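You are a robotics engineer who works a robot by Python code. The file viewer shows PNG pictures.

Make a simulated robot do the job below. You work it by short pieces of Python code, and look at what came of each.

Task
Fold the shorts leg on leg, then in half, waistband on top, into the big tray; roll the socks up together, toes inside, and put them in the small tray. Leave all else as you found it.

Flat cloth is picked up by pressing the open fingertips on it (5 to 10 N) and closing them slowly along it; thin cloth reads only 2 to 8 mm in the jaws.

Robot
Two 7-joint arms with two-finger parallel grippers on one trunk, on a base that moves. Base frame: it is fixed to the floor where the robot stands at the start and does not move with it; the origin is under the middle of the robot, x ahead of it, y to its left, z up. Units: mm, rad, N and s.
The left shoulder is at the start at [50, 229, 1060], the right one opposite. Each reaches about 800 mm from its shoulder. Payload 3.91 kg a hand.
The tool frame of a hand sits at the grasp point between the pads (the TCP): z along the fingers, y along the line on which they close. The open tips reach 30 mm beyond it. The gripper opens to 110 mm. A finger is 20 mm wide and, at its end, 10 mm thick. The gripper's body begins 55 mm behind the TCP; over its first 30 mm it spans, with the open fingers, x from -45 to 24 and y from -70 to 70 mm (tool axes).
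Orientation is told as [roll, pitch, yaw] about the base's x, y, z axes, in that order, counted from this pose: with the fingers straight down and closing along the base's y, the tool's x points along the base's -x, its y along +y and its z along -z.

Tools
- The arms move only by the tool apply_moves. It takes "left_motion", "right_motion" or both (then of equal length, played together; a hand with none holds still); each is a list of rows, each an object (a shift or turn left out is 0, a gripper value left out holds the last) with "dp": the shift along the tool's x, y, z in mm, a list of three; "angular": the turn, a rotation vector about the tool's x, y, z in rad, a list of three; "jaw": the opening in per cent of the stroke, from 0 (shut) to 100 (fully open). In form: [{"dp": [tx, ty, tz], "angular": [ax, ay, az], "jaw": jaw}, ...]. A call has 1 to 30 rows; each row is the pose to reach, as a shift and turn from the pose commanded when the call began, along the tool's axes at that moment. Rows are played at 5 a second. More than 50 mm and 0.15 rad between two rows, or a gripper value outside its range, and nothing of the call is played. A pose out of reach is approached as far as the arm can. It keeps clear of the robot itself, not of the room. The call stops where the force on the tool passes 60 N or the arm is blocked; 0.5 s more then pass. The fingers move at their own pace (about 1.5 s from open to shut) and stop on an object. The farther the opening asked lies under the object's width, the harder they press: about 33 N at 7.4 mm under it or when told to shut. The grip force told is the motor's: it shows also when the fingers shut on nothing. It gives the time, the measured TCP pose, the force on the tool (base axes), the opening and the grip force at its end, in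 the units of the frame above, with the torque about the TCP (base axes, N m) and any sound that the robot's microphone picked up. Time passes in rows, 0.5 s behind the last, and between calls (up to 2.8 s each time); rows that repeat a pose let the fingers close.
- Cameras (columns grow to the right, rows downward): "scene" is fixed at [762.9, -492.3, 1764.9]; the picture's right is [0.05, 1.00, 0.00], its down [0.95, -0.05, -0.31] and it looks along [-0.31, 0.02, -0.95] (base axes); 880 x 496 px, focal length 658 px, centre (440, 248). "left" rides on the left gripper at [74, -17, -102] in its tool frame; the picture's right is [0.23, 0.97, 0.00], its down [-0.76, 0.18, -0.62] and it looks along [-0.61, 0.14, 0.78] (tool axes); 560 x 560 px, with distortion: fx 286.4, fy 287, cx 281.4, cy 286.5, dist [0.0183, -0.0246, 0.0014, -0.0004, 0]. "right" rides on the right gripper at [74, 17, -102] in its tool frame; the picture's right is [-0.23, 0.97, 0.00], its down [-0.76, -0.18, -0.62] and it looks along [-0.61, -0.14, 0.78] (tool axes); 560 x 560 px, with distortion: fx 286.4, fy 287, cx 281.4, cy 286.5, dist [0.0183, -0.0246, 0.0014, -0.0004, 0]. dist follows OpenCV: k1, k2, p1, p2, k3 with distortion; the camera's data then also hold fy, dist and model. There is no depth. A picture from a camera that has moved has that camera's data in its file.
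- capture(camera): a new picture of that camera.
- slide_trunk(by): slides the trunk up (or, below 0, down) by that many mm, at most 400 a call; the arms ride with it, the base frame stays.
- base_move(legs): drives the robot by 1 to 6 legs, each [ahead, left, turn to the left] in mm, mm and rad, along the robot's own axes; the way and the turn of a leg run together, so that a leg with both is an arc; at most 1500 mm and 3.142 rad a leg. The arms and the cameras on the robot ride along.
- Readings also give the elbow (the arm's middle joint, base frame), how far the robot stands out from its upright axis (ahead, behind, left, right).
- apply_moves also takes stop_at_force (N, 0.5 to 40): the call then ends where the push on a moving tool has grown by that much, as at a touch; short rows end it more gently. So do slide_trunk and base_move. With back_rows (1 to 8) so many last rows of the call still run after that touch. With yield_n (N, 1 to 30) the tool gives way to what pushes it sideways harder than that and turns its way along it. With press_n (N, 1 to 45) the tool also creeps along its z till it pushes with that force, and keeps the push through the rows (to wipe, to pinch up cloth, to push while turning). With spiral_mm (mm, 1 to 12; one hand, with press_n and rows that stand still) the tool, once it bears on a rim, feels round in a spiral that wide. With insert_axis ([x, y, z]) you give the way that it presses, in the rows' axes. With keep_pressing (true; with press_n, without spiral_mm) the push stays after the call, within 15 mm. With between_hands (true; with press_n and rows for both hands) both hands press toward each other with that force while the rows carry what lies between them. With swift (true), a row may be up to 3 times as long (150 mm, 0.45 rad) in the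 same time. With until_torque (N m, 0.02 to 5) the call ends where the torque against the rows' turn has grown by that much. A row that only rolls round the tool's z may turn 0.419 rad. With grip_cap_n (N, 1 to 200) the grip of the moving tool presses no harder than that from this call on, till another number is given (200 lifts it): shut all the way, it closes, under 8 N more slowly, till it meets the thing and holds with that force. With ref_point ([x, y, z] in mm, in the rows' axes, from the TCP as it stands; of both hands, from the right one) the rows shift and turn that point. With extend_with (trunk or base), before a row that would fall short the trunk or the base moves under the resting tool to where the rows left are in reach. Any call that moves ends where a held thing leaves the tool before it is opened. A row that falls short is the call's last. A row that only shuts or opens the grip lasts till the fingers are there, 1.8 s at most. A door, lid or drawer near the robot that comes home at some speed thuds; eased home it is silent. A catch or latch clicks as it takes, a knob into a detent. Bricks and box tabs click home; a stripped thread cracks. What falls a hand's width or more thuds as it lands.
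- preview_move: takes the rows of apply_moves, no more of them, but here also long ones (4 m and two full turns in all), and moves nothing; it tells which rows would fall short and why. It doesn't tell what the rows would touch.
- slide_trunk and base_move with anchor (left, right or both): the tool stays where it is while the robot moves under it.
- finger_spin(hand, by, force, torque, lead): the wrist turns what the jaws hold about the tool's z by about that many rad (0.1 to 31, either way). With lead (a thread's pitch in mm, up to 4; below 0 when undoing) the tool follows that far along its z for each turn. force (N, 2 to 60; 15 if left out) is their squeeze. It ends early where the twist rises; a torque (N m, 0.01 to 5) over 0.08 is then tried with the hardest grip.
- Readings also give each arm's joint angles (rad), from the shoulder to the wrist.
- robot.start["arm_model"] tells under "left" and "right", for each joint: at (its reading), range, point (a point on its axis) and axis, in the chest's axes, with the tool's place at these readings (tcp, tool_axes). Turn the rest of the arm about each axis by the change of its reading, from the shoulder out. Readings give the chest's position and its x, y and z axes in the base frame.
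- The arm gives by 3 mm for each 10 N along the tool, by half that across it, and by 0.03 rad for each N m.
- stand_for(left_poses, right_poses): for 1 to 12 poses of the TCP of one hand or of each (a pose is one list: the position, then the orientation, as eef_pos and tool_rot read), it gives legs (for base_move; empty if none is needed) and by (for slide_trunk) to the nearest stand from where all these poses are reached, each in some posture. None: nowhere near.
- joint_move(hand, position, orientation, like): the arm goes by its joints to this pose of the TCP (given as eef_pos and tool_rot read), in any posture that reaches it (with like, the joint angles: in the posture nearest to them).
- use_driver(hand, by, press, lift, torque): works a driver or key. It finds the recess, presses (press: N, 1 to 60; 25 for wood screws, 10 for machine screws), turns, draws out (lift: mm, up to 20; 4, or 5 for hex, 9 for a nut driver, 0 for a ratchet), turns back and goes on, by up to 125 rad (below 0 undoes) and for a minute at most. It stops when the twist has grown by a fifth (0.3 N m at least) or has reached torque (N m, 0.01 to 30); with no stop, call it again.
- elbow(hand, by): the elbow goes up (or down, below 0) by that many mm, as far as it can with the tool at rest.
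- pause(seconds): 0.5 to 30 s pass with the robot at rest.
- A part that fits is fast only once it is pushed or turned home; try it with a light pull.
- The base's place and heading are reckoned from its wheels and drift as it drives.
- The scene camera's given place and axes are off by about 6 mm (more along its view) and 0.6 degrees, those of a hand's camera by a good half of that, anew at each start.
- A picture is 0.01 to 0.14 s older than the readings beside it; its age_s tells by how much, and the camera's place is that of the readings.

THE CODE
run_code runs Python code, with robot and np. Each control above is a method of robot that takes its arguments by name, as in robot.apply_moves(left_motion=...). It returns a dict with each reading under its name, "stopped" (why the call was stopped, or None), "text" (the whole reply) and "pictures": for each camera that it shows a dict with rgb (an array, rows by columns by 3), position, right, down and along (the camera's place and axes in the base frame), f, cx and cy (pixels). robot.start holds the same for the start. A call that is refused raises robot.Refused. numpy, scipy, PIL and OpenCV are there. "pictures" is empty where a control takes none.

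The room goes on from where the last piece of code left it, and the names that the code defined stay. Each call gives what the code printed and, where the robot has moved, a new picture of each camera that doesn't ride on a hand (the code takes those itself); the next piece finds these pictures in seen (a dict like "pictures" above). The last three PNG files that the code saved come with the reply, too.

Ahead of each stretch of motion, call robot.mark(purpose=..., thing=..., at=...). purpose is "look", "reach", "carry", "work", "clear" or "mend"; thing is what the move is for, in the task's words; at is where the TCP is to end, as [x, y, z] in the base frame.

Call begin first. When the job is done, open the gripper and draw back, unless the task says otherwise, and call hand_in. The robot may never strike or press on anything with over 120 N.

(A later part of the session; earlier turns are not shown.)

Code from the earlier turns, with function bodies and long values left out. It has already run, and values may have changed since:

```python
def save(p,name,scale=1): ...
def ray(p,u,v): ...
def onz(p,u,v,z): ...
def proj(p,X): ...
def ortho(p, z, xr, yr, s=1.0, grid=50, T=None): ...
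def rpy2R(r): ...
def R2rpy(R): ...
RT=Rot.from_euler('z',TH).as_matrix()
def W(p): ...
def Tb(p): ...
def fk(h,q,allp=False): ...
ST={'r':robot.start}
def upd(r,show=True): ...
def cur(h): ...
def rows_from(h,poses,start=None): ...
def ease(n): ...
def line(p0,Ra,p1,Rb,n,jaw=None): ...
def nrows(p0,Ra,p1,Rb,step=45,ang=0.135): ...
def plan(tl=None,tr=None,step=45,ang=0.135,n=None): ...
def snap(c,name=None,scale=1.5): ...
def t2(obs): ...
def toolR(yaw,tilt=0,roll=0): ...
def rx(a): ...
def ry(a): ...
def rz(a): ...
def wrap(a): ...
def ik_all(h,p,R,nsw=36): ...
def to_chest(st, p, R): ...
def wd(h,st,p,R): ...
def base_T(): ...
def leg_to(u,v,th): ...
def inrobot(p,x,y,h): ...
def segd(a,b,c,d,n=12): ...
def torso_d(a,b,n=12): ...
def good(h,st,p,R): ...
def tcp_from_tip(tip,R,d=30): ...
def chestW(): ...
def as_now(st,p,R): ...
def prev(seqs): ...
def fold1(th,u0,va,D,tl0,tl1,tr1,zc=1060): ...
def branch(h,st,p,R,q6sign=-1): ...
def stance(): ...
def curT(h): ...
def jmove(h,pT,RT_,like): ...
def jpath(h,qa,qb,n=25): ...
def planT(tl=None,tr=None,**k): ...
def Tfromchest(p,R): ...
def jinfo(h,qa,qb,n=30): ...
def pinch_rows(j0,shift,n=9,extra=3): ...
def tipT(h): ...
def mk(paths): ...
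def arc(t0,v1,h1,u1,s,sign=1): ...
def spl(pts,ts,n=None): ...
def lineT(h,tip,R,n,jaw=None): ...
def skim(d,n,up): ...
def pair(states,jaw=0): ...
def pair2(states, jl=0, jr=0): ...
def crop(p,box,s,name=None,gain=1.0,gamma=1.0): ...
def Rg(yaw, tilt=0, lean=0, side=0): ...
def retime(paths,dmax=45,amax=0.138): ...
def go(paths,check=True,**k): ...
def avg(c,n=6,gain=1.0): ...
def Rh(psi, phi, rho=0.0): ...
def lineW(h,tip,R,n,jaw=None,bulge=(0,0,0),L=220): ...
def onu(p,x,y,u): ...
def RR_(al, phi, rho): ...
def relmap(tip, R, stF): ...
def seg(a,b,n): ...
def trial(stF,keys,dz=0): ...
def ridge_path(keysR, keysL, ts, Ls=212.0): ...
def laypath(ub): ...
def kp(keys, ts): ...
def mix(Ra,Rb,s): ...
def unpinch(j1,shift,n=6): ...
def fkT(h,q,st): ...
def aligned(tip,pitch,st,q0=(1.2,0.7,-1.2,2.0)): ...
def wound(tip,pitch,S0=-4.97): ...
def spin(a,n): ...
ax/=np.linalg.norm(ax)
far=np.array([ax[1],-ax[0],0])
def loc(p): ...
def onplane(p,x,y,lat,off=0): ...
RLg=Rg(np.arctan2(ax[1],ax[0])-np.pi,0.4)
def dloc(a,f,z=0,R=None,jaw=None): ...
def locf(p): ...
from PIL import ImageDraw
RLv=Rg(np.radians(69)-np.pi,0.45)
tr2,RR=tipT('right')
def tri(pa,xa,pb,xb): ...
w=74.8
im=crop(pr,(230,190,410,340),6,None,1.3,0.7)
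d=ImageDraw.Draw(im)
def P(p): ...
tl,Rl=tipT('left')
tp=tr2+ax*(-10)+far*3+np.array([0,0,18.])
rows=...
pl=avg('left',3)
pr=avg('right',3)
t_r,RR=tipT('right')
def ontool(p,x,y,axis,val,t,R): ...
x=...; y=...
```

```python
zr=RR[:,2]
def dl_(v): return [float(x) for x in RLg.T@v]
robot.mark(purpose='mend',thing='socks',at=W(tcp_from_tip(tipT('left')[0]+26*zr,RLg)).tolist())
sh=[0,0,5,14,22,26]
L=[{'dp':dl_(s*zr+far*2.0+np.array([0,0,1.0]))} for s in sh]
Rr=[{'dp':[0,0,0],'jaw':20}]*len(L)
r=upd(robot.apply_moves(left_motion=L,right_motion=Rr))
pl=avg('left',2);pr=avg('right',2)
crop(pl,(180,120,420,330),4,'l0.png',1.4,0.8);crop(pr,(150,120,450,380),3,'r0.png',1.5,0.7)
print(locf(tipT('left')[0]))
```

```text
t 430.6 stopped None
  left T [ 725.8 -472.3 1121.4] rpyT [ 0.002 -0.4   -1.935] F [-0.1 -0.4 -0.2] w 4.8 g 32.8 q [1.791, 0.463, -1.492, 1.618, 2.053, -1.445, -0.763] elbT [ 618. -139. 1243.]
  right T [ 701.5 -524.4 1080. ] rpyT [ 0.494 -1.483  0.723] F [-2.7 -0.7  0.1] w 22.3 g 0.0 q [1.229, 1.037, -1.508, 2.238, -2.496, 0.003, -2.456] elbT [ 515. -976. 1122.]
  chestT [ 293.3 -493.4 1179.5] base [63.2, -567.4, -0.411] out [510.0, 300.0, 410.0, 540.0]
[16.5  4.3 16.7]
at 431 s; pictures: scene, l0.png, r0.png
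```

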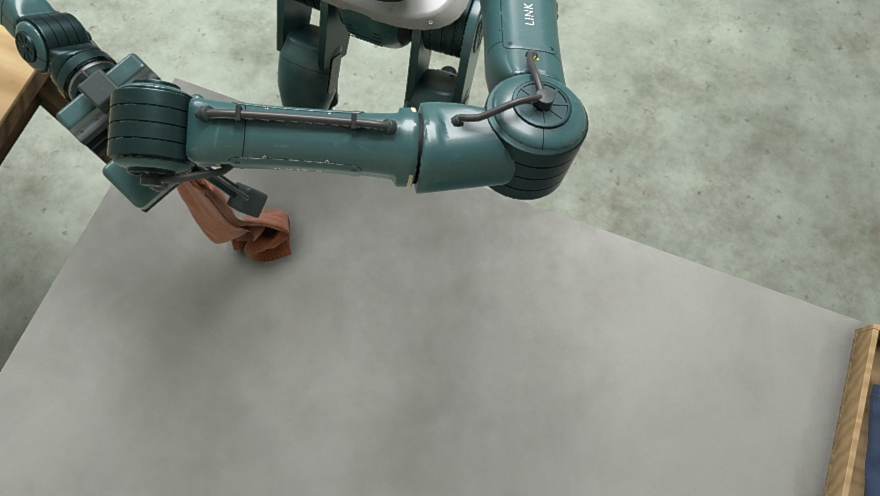

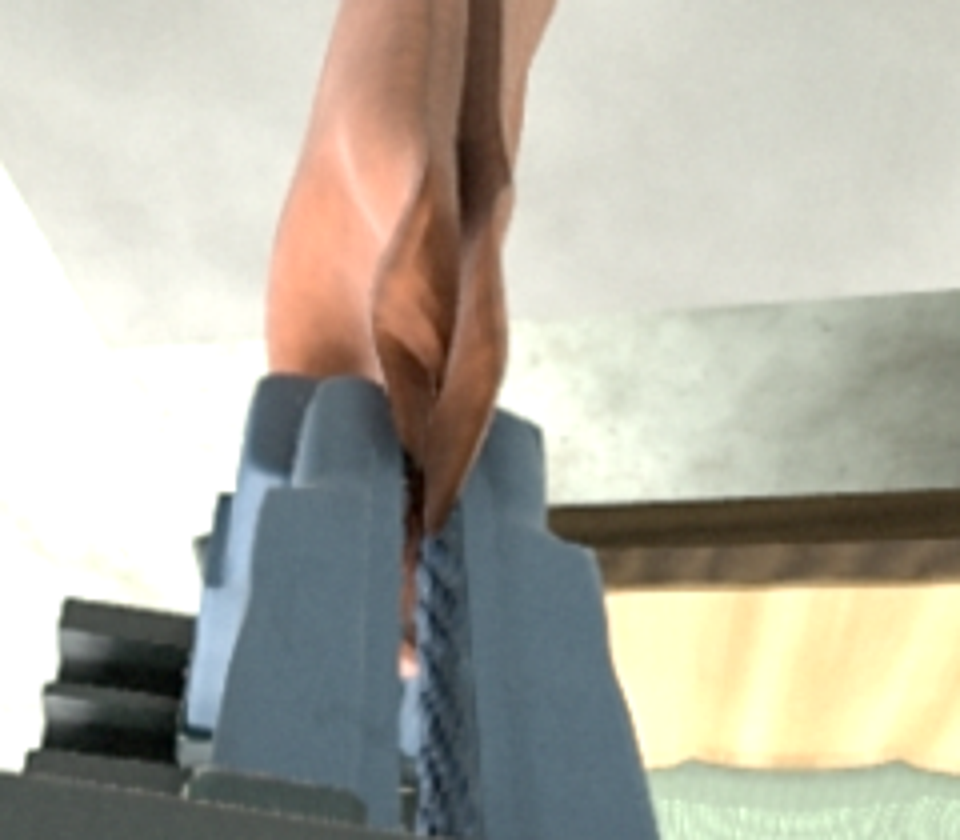

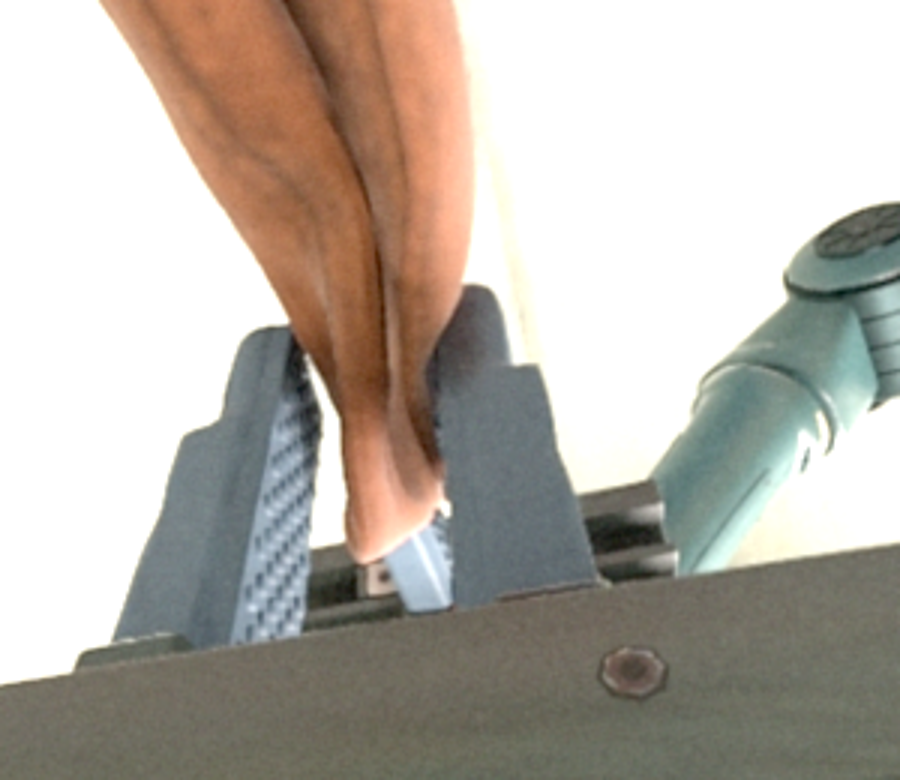

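```python
r=upd(robot.apply_moves(right_motion=[{'jaw':0}]))
pl=avg('left',2);pr=avg('right',2)
crop(pl,(180,120,420,330),4,'l0.png',1.4,0.8);crop(pr,(150,120,450,380),3,'r0.png',1.5,0.7)
```

```text
t 431.8 stopped None
  left T [ 726.1 -472.8 1121.8] rpyT [ 0.004 -0.4   -1.933] F [ 1.7 -0.8 -0.1] w 4.8 g 32.9 q [1.791, 0.463, -1.492, 1.618, 2.051, -1.443, -0.761] elbT [ 618. -139. 1243.]
  right T [ 700.9 -524.2 1080. ] rpyT [ 0.49  -1.485  0.728] F [-4.2  0.1  0.2] w 3.9 g 32.7 q [1.23, 1.037, -1.508, 2.239, -2.496, 0.002, -2.456] elbT [ 515. -976. 1122.]
  chestT [ 293.2 -493.4 1179.5] base [63.2, -567.4, -0.411] out [510.0, 300.0, 410.0, 540.0]
at 432 s; pictures: scene, l0.png, r0.png
```

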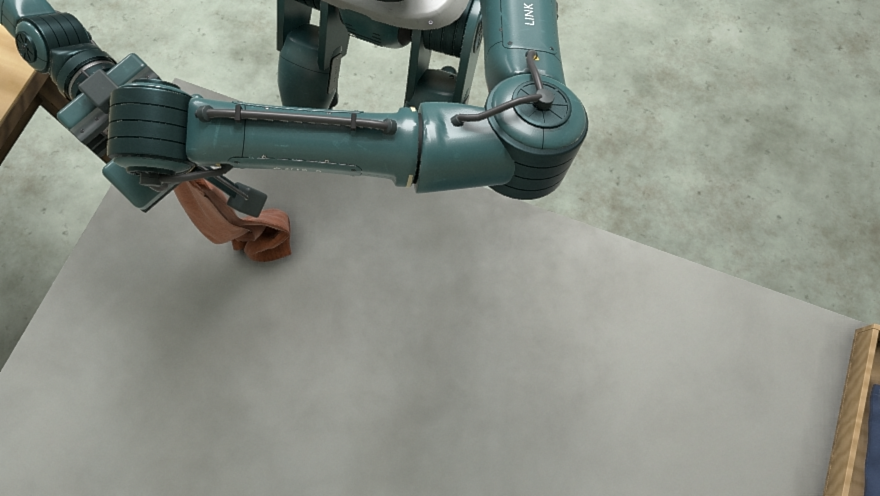

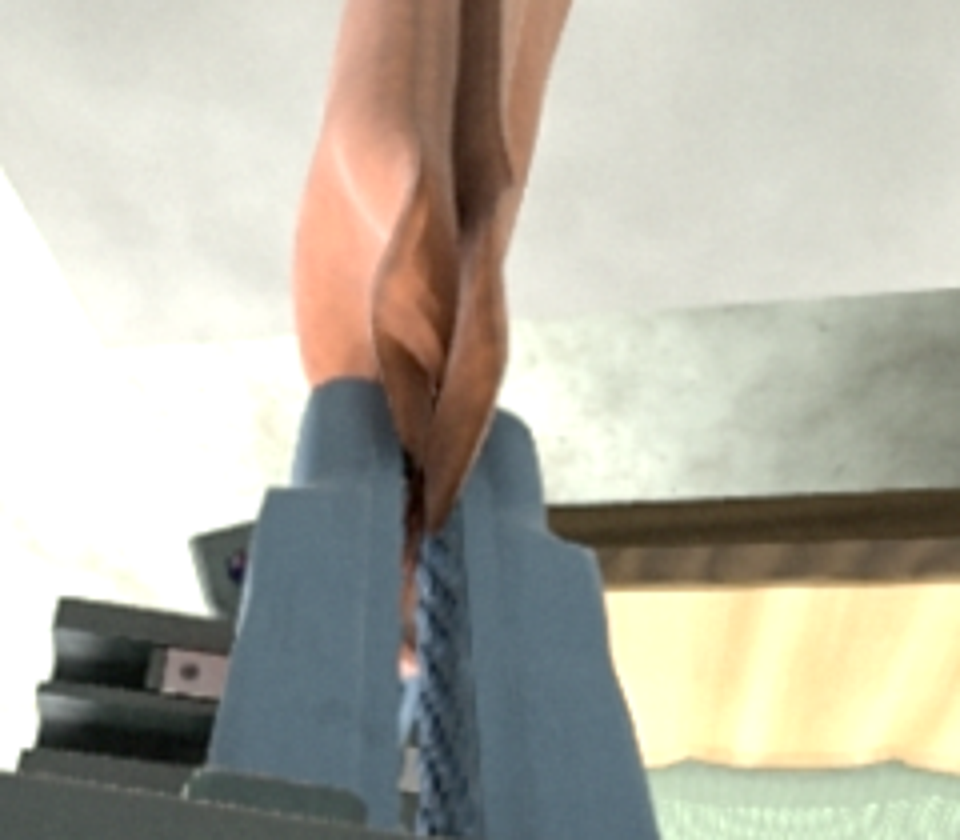

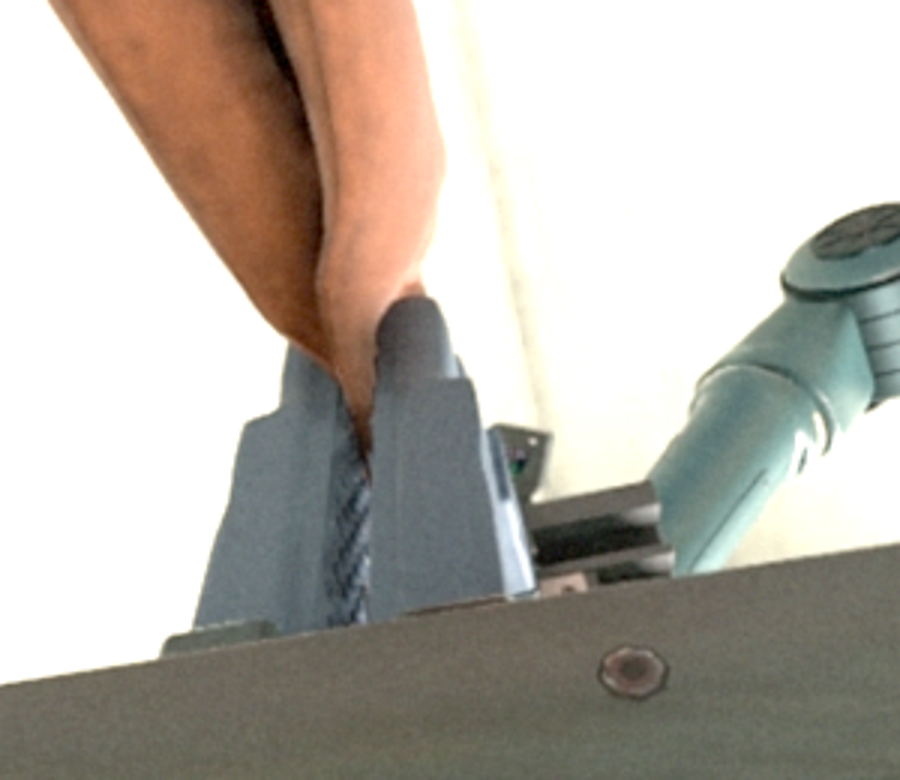

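```python
tl,Rl=tipT('left')
tv=tr2+ax*52+far*3+np.array([0,0,100.])
robot.mark(purpose='work',thing='socks',at=W(tcp_from_tip(*tipT('right'))).tolist())
keys=[(tl,Rl,15),(tl,Rl,30)]+kp([(tl,Rl,30),(tl-40*Rl[:,2],Rl,55),(tv,RLv,75)],[0,3,6])
Lrows=mk({'left':keys})['left_motion'];print(len(Lrows))
n0=5;n=9
Rrows=[{'angular':[0,0,0]}]*n0+spin(3.4,n)
Lrows=Lrows+[Lrows[-1]]*(len(Rrows)-len(Lrows))
pv=robot.preview_move(left_motion=Lrows,right_motion=Rrows)['text'];print(pv)
if 'every row' in pv:
    r=upd(robot.apply_moves(left_motion=Lrows,right_motion=Rrows))
pl=avg('left',2);pr=avg('right',2)
crop(pl,(140,0,440,300),3,'l.png',1.3,0.8);save(pr,'r.png',1.5)
```

```text
8
every row is in reach
t 435.8 stopped None
  left T [ 737.8 -436.9 1204.7] rpyT [-0.002 -0.447 -1.937] F [ 0.3 -0.1  0. ] w 83.0 g 0.1 q [1.887, 0.496, -1.396, 1.466, 2.176, -1.627, -0.84] elbT [ 606. -130. 1270.]
  right T [ 701.4 -524.7 1080. ] rpyT [-1.304  1.267  3.039] F [-2.2 -0.7  0. ] w 3.9 g 33.0 q [1.255, 1.038, -1.536, 2.241, -0.822, -0.014, -0.726] elbT [ 515. -976. 1126.]
  chestT [ 293.2 -493.3 1179.5] base [63.2, -567.4, -0.411] out [530.0, 300.0, 430.0, 540.0]
at 436 s; pictures: scene, l.png, r.png
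```

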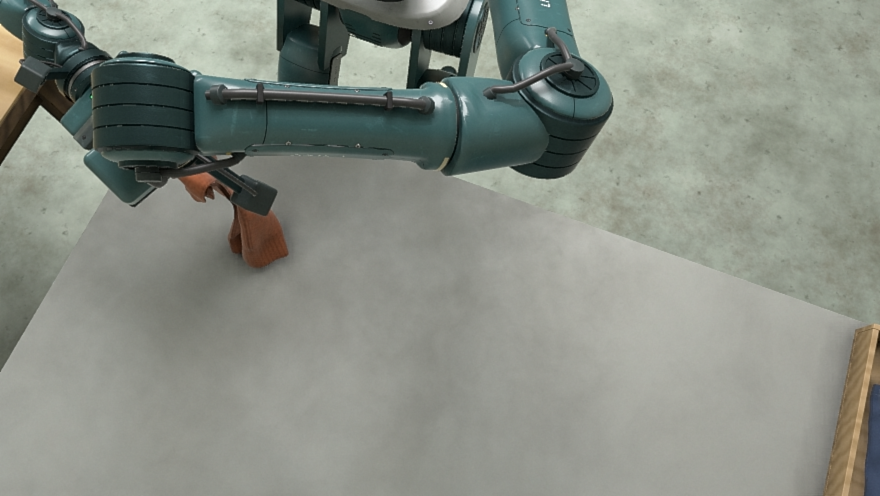

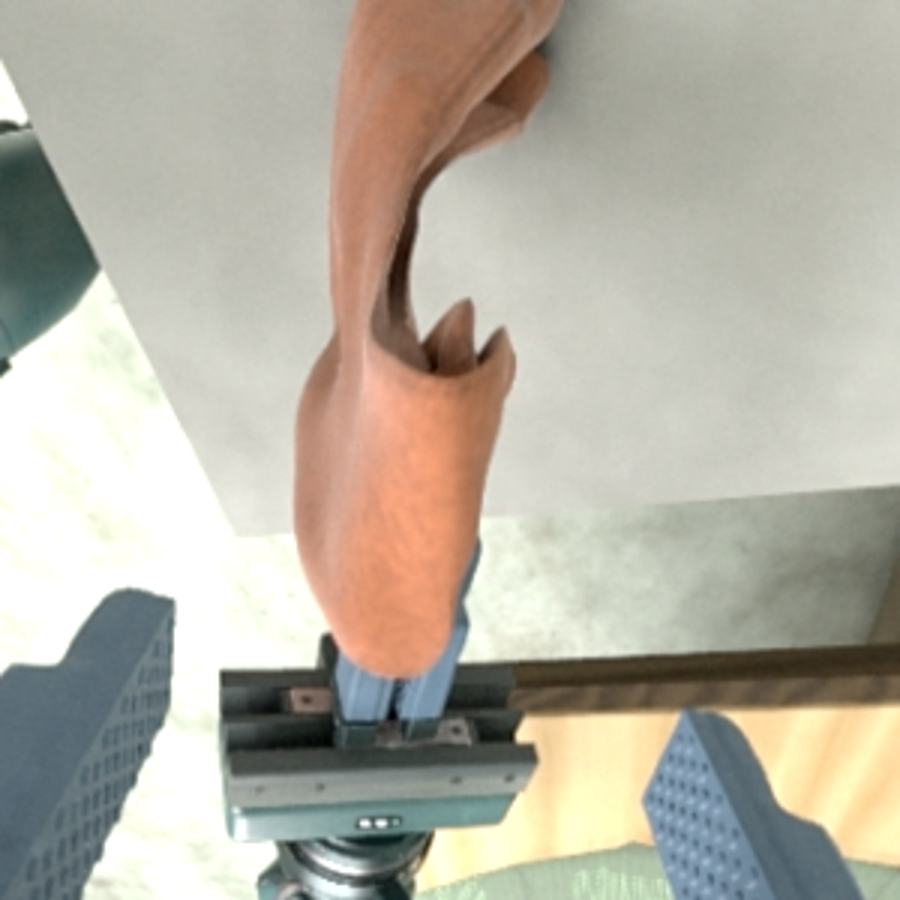

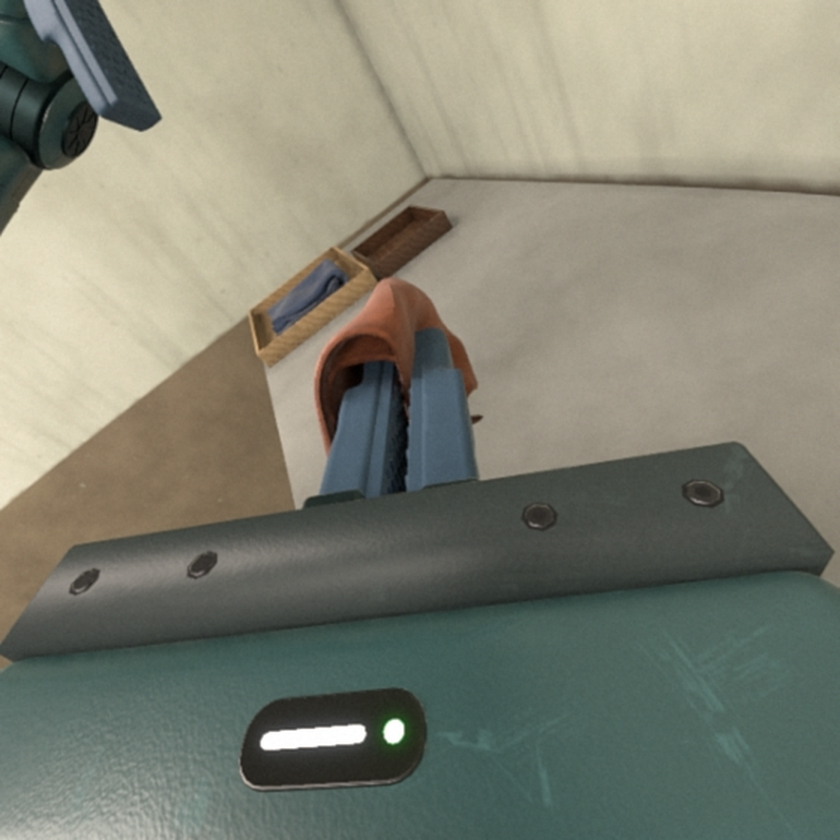

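```python
r=upd(robot.apply_moves(right_motion=spin(3.4,9)))
pl=avg('left',2);pr=avg('right',2)
crop(pl,(140,0,440,300),3,'l.png',1.3,0.8);save(pr,'r.png',1.5)
```

```text
t 438.5 stopped None
  left T [ 737.7 -437.1 1204.7] rpyT [-0.002 -0.447 -1.937] F [ 0.1 -0.3 -0.1] w 83.0 g 0.1 q [1.887, 0.496, -1.396, 1.466, 2.176, -1.627, -0.84] elbT [ 606. -130. 1270.]
  right T [ 701.6 -524.9 1079.5] rpyT [ 1.426 -1.009 -0.236] F [-2.5 -0.7  0.1] w 3.9 g 33.0 q [1.211, 1.038, -1.491, 2.241, 0.878, -0.01, 0.965] elbT [ 514. -976. 1120.]
  chestT [ 293.1 -493.5 1179.5] base [63.2, -567.4, -0.411] out [530.0, 300.0, 430.0, 540.0]
at 441 s; pictures: scene, l.png, r.png
```

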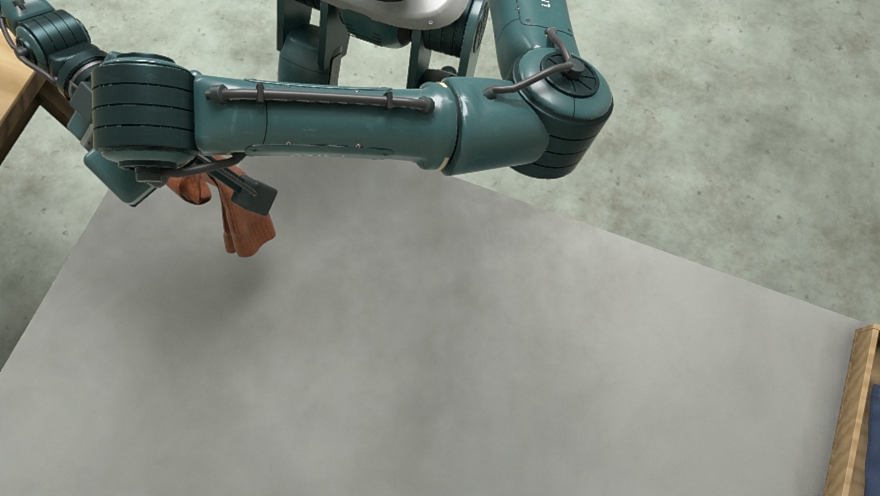

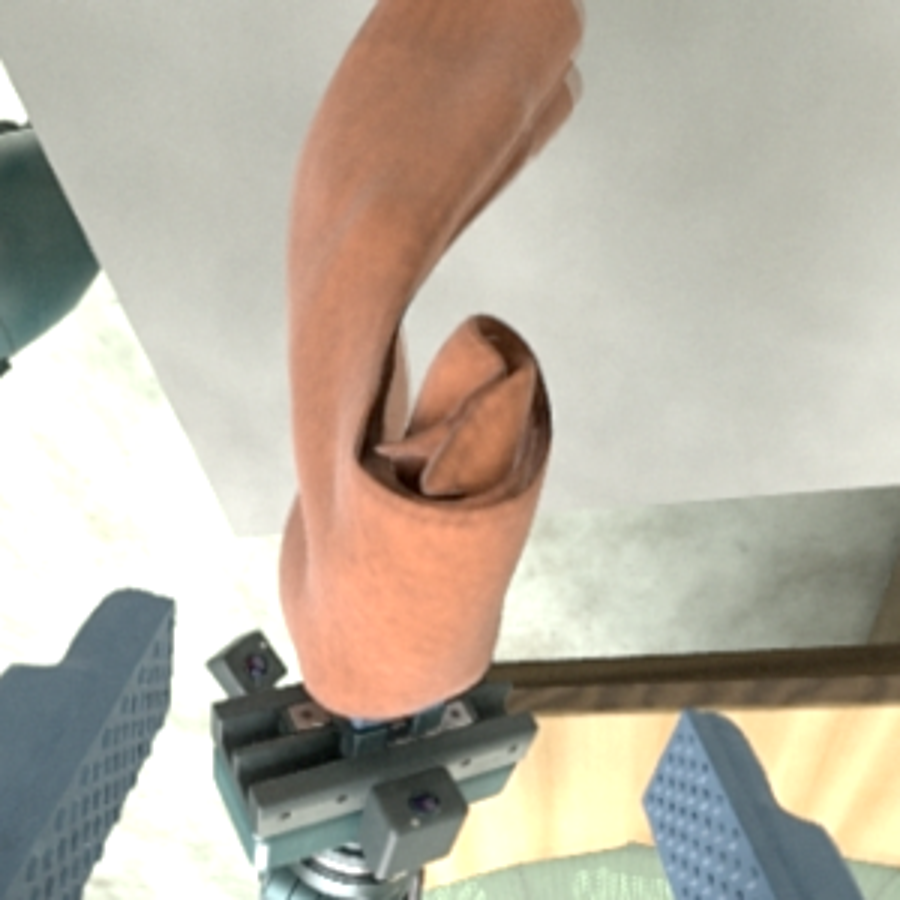

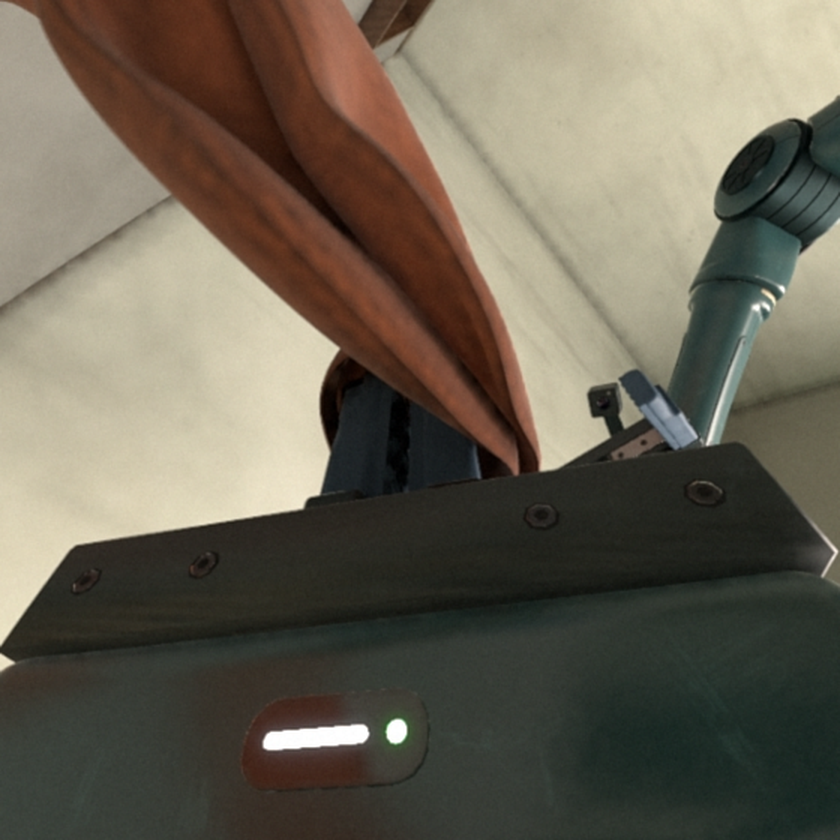

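```python
r=upd(robot.apply_moves(right_motion=spin(2.3,6)))
pl=avg('left',2);pr=avg('right',2)
crop(pl,(140,0,440,300),3,'l.png',1.3,0.8);save(pr,'r.png',1.5)
```

```text
t 442.7 stopped None
  left T [ 737.8 -436.9 1204.6] rpyT [-0.002 -0.447 -1.937] F [ 0.1 -0.2  0.1] w 83.0 g 0.1 q [1.885, 0.496, -1.396, 1.466, 2.176, -1.627, -0.84] elbT [ 606. -130. 1270.]
  right T [ 701.6 -524.4 1079.7] rpyT [ 1.309  1.276 -0.605] F [-2.6 -0.5  0.1] w 3.7 g 33.1 q [1.237, 1.037, -1.52, 2.238, 2.025, 0.007, 2.124] elbT [ 515. -976. 1123.]
  chestT [ 293.2 -493.3 1179.6] base [63.2, -567.4, -0.411] out [530.0, 300.0, 430.0, 540.0]
at 446 s; pictures: scene, l.png, r.png
```

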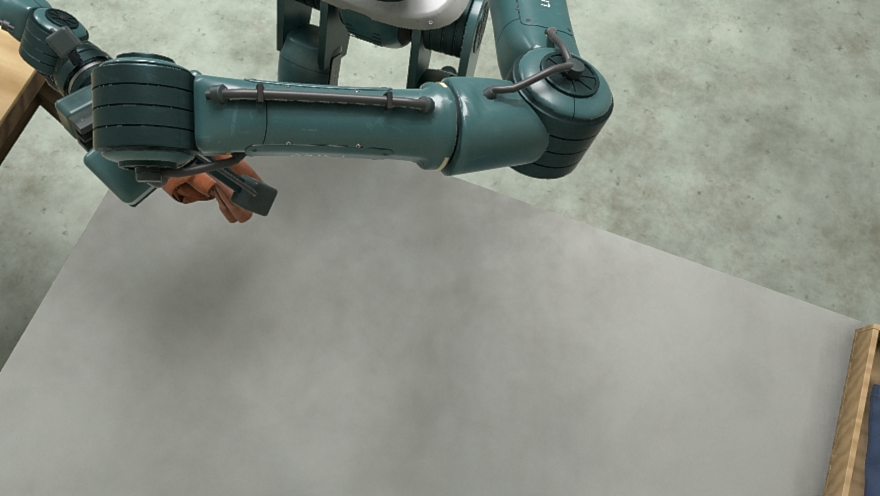

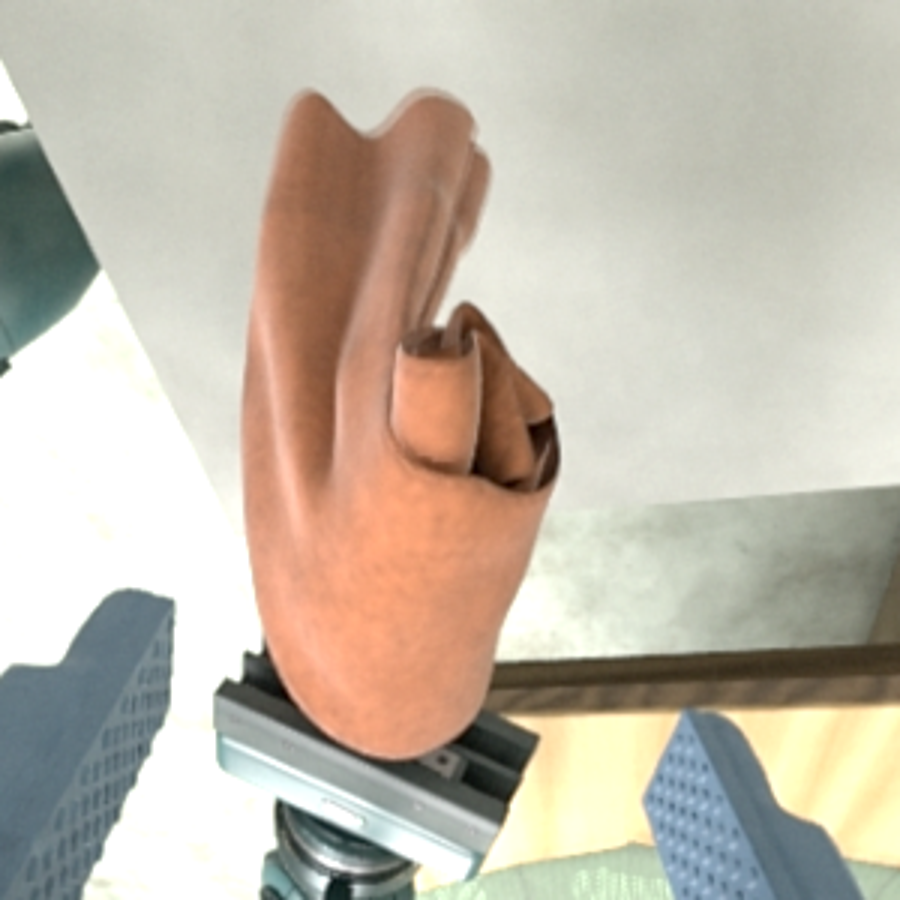

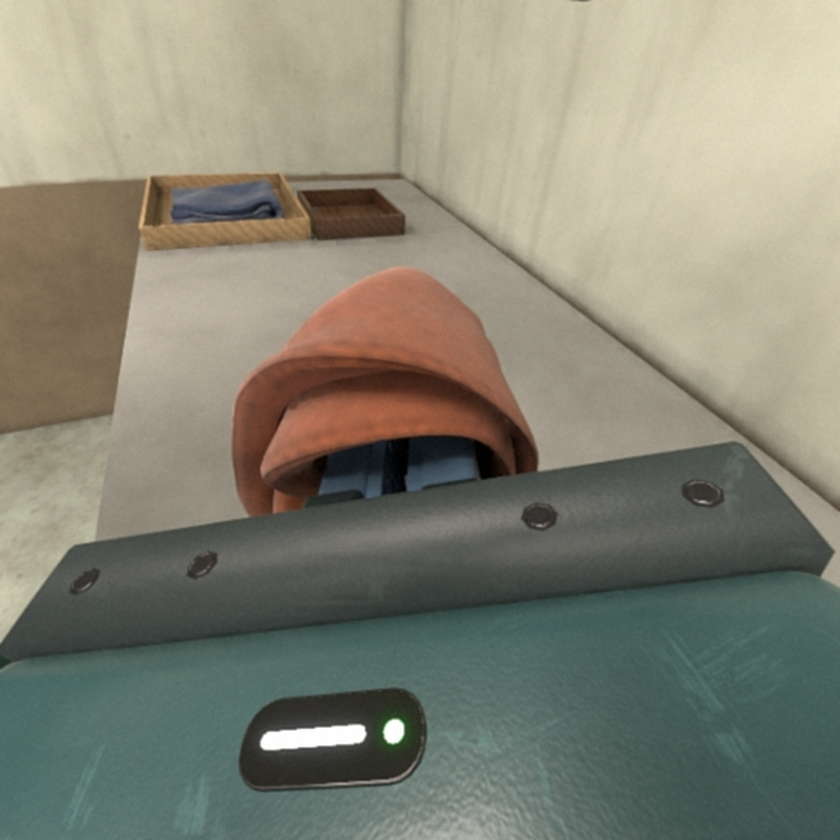

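```python
rows=spin(1.57,4)
pv=robot.preview_move(right_motion=rows)['text'];print(pv)
r=upd(robot.apply_moves(right_motion=rows))
pl=avg('left',4);pr=avg('right',2)
tr2,RR=tipT('right');print(tr2,RR)
im=crop(pl,(170,0,400,280),4,None,1.3,0.8);d=ImageDraw.Draw(im)
def P(p): 
    q=proj(pl,W(p));return ((q[0]-170+.5)*4,(q[1]+.5)*4)
for a in(-60,-40,-20,0,20,40,60):
    for z,col in((0,'cyan'),(25,'lime')):
        x,y=P(tr2+a*ax+3*far+np.array([0,0,z]));d.ellipse([x-3,y-3,x+3,y+3],fill=col);d.text((x+5,y-5),str(a),fill=col)
im.save('l.png');save(pr,'r.png',1.5)
ps=avg('scene',3);crop(ps,(110,110,290,230),6,'s.png',1.4)
```

```text
every row is in reach
t 451.3 stopped None
  left T [ 737.7 -437.1 1204.7] rpyT [-0.002 -0.447 -1.937] F [ 0.1 -0.2  0.2] w 83.0 g 0.0 q [1.885, 0.496, -1.396, 1.466, 2.176, -1.627, -0.84] elbT [ 606. -130. 1270.]
  right T [ 701.5 -524.6 1080.2] rpyT [-1.493  0.281  2.812] F [-2.2 -0.5 -0.3] w 3.7 g 33.6 q [1.232, 1.037, -1.511, 2.238, 2.815, 0.0, 2.908] elbT [ 515. -976. 1123.]
  chestT [ 293.2 -493.4 1179.6] base [63.2, -567.4, -0.411] out [530.0, 300.0, 430.0, 540.0]
[ 711.74832703 -496.49676041 1077.95990982] [[ 0.90901744  0.23641779  0.34321118]
 [-0.31109935 -0.16305418  0.93628549]
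 [ 0.27731657 -0.95787262 -0.07466967]]
at 452 s; pictures: scene, l.png, r.png, s.png
```

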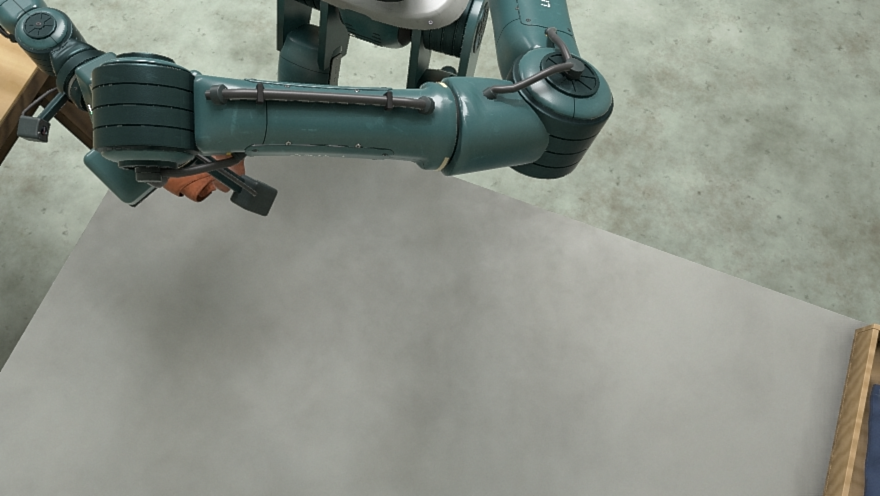

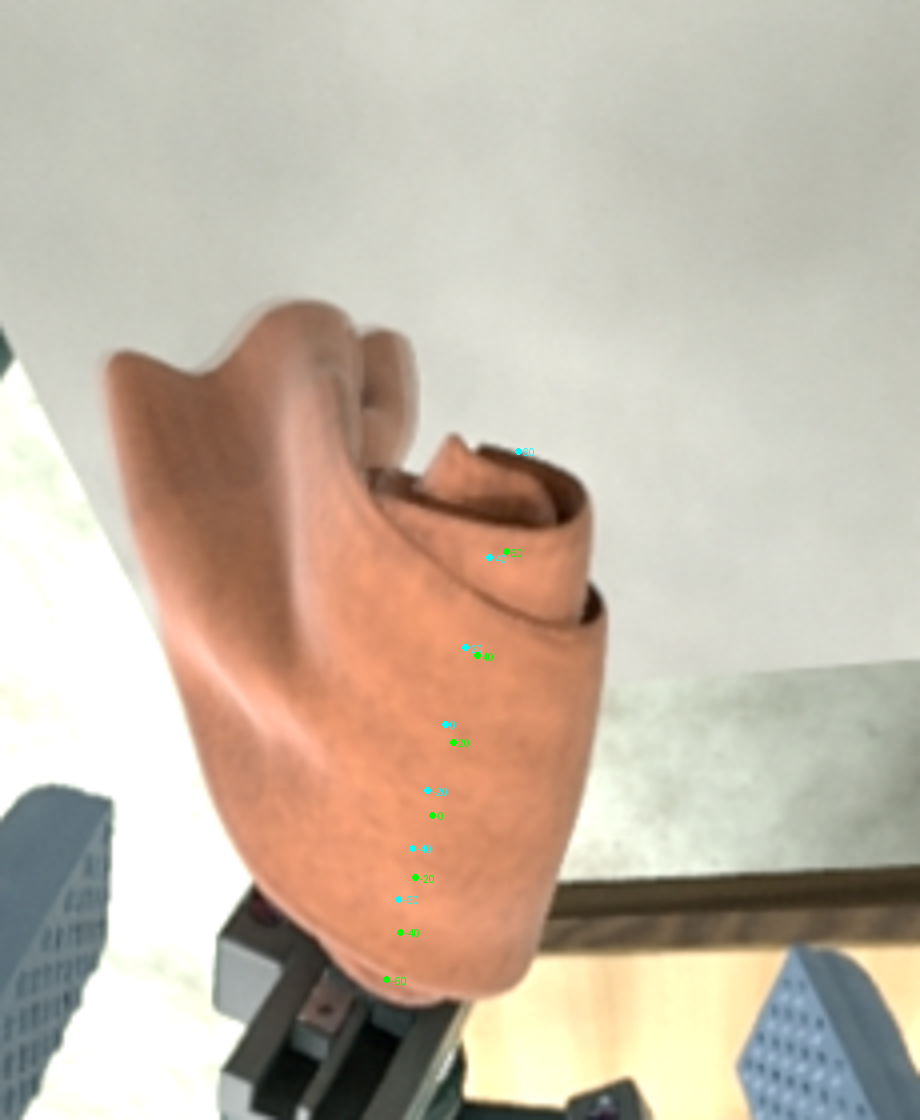

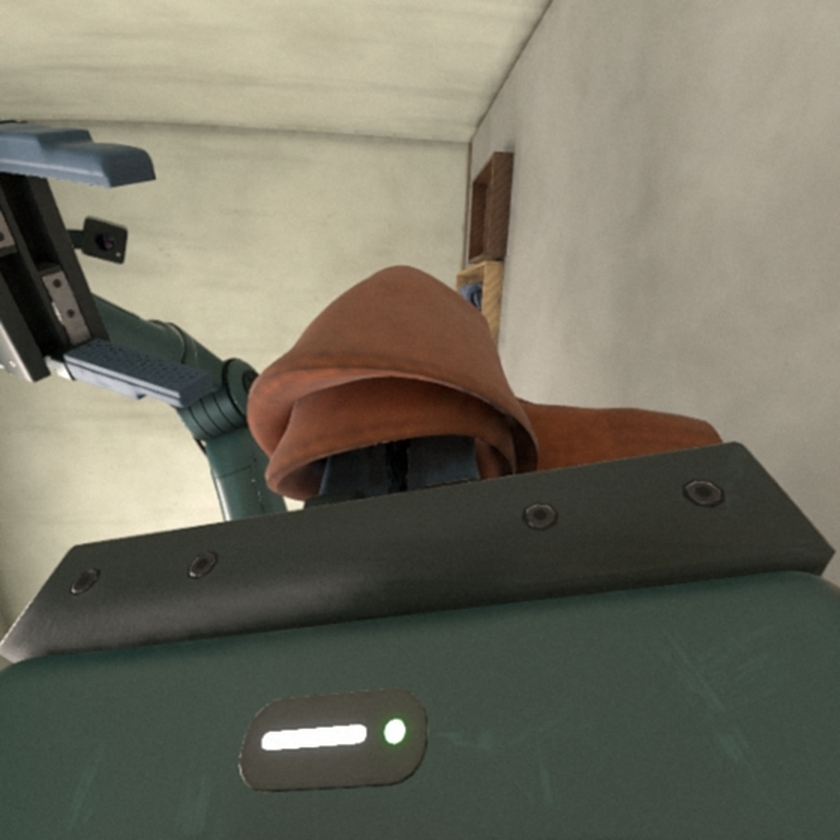

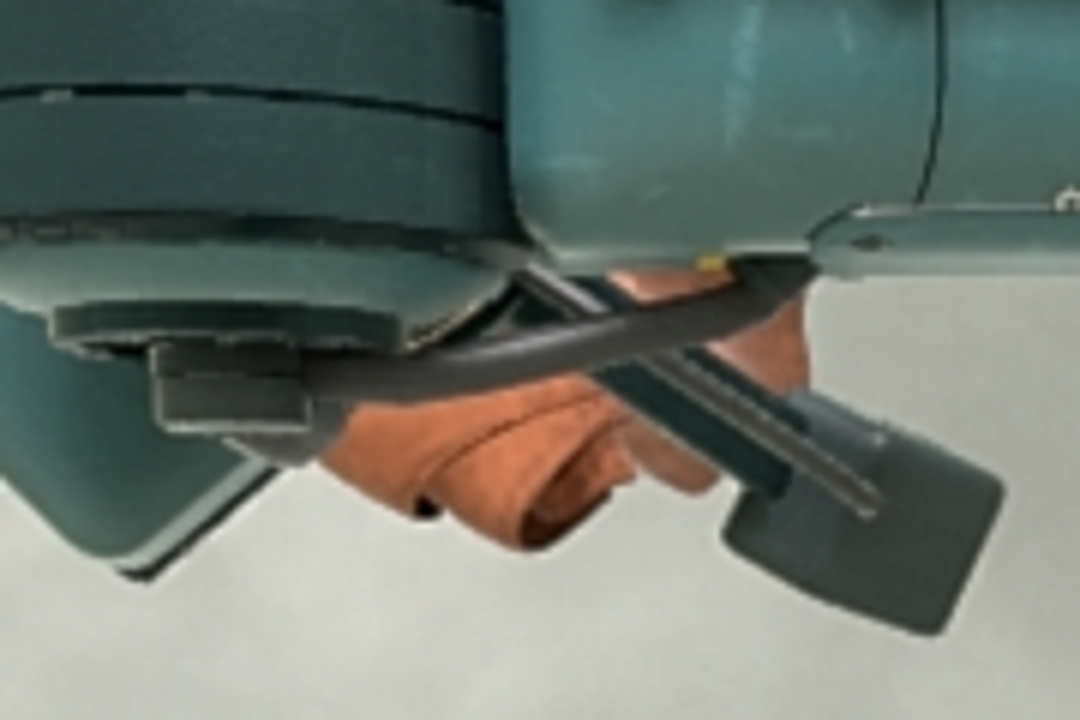

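```python
tl,Rl=tipT('left')
RLg=Rg(np.arctan2(ax[1],ax[0])-np.pi,0.35)
tg=tr2+22*ax-9*far+np.array([0,0,-24.])
robot.mark(purpose='reach',thing='socks',at=W(tcp_from_tip(tg,RLg)).tolist())
r=go({'left':kp([(tl,Rl,78),(tg-78*RLg[:,2]-2*far,RLg,100),(tg-36*RLg[:,2]-2*far,RLg,100),(tg,RLg,100)],[0,3,5,8])})
print(locf(tipT('left')[0]))
pl=avg('left',3);pr=avg('right',3)
im=crop(pl,(110,60,460,360),3,None,1.3,0.8);d=ImageDraw.Draw(im)
def P(p): 
    q=proj(pl,W(p));return ((q[0]-110+.5)*3,(q[1]-60+.5)*3)
for a in(0,20,40,60):
    for z,col in((-20,'red'),(0,'cyan'),(20,'lime')):
        x,y=P(tr2+a*ax+3*far+np.array([0,0,z]));d.ellipse([x-3,y-3,x+3,y+3],fill=col);d.text((x+5,y-5),str(a),fill=col)
im.save('l.png');crop(pr,(120,100,500,370),3,'r.png',1.3,0.7)
```

```text
t 454.5 stopped None
  left T [ 714.9 -463.9 1082.1] rpyT [ 0.004 -0.354 -1.939] F [ 0.1 -0.4  0. ] w 109.5 g 0.1 q [1.735, 0.499, -1.524, 1.719, 1.965, -1.403, -0.728] elbT [ 616. -129. 1227.]
  right T [ 701.6 -524.7 1079.9] rpyT [-1.49   0.286  2.814] F [-2.3 -0.4 -0.2] w 3.7 g 33.2 q [1.232, 1.037, -1.511, 2.238, 2.813, -0.002, 2.904] elbT [ 515. -976. 1123.]
  chestT [ 293.3 -493.5 1179.6] base [63.2, -567.4, -0.411] out [500.0, 300.0, 420.0, 540.0]
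[ 21.2  -8.6 -24. ]
at 454 s; pictures: scene, l.png, r.png
```

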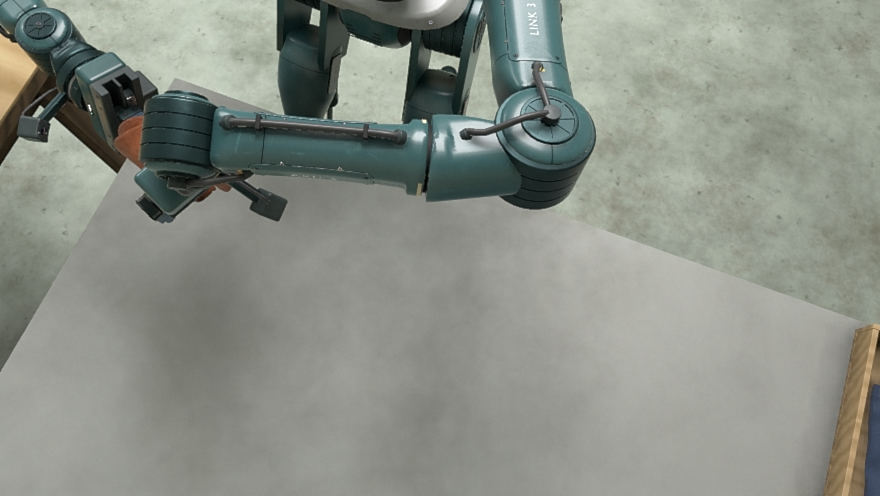

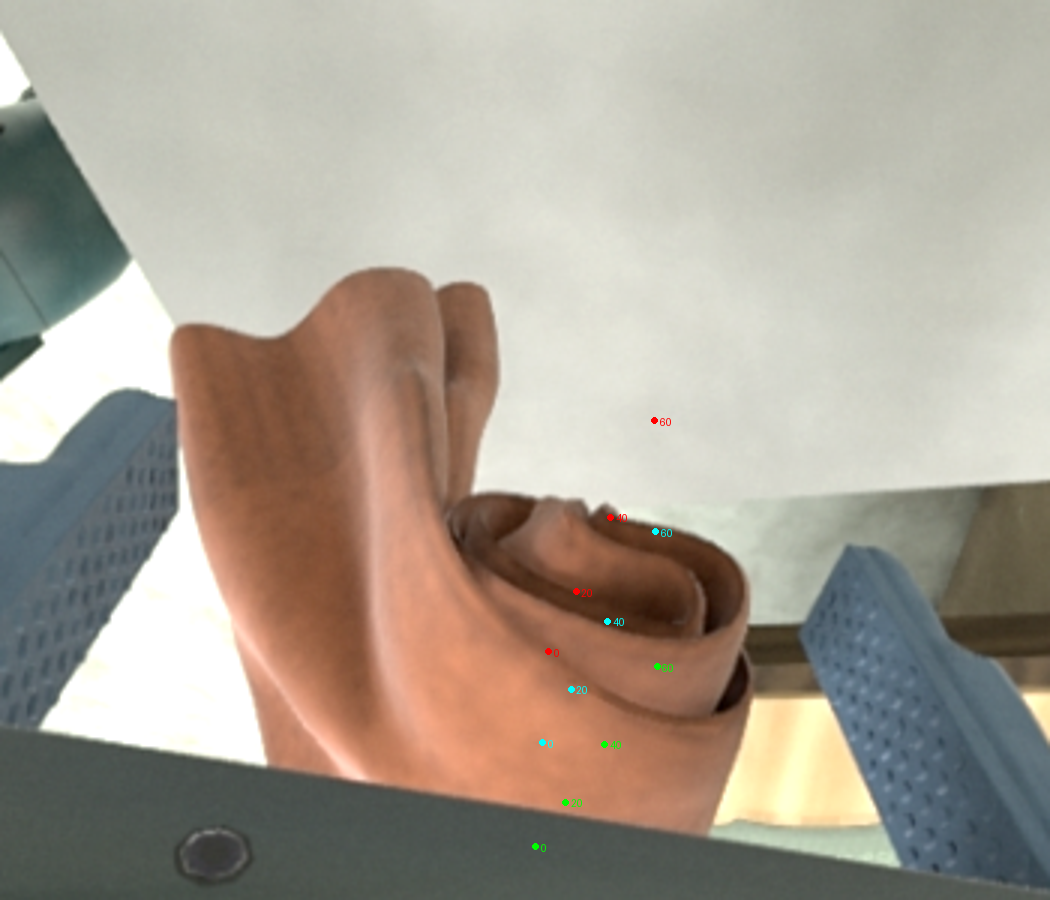

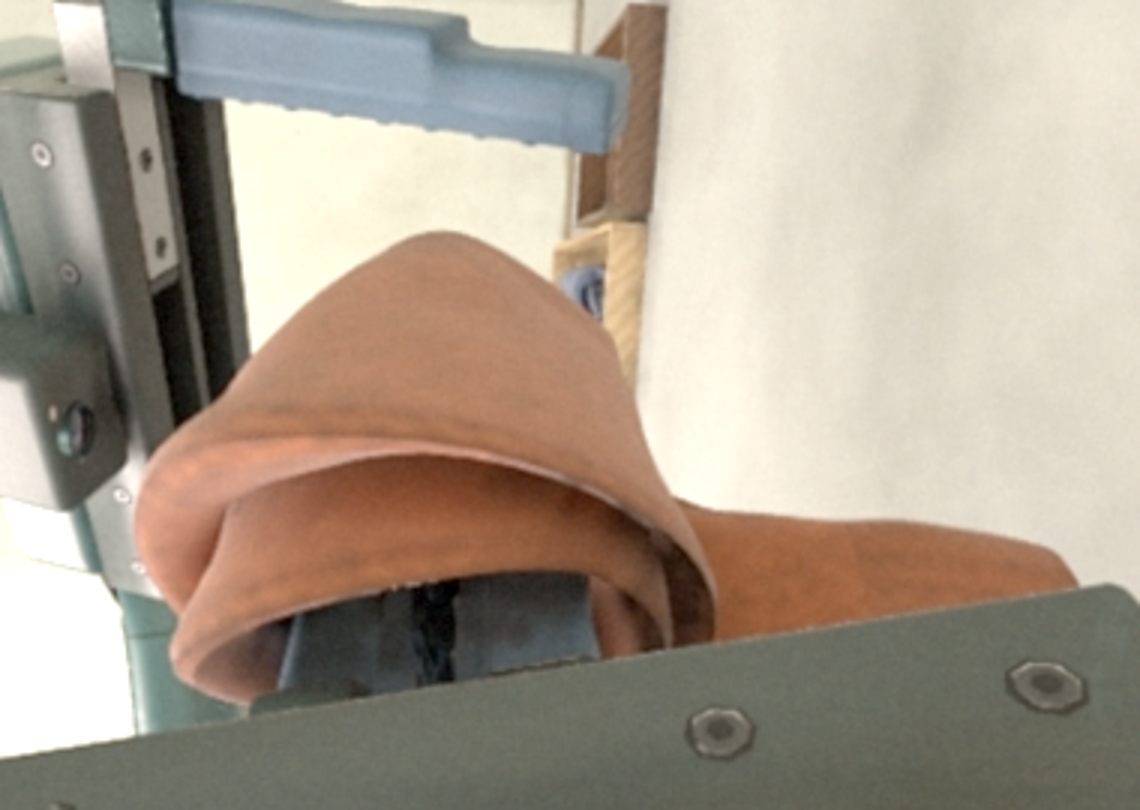

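```python
tl,Rl=tipT('left')
tg2=tr2+22*ax+0*far+np.array([0,0,-24.])
rows=[(tl+(tg2-tl)*s,RLg,j) for s,j in ((0.1,85),(0.25,70),(0.45,55),(0.65,40),(0.85,25),(1,10),(1,0),(1,0),(1,0))]
r=go({'left':rows},grip_cap_n=15)
print(locf(tipT('left')[0]))
pl=avg('left',3);pr=avg('right',3)
crop(pl,(110,60,460,360),3,'l.png',1.3,0.8);crop(pr,(120,100,500,370),3,'r.png',1.3,0.7)
```

```text
t 460.5 stopped None
  left T [ 723.3 -465.9 1081.6] rpyT [-0.004 -0.346 -1.937] F [-0.9  0.  -0.1] w 13.4 g 13.9 q [1.73, 0.476, -1.522, 1.674, 1.96, -1.424, -0.745] elbT [ 620. -136. 1226.]
  right T [ 701.7 -524.9 1080. ] rpyT [-1.491  0.288  2.812] F [-1.8 -1.  -0.2] w 3.7 g 33.2 q [1.232, 1.038, -1.511, 2.238, 2.812, -0.002, 2.904] elbT [ 515. -976. 1123.]
  chestT [ 293.2 -493.4 1179.6] base [63.2, -567.4, -0.411] out [500.0, 300.0, 410.0, 540.0]
[ 22.5  -0.3 -24.6]
at 461 s; pictures: scene, l.png, r.png
```

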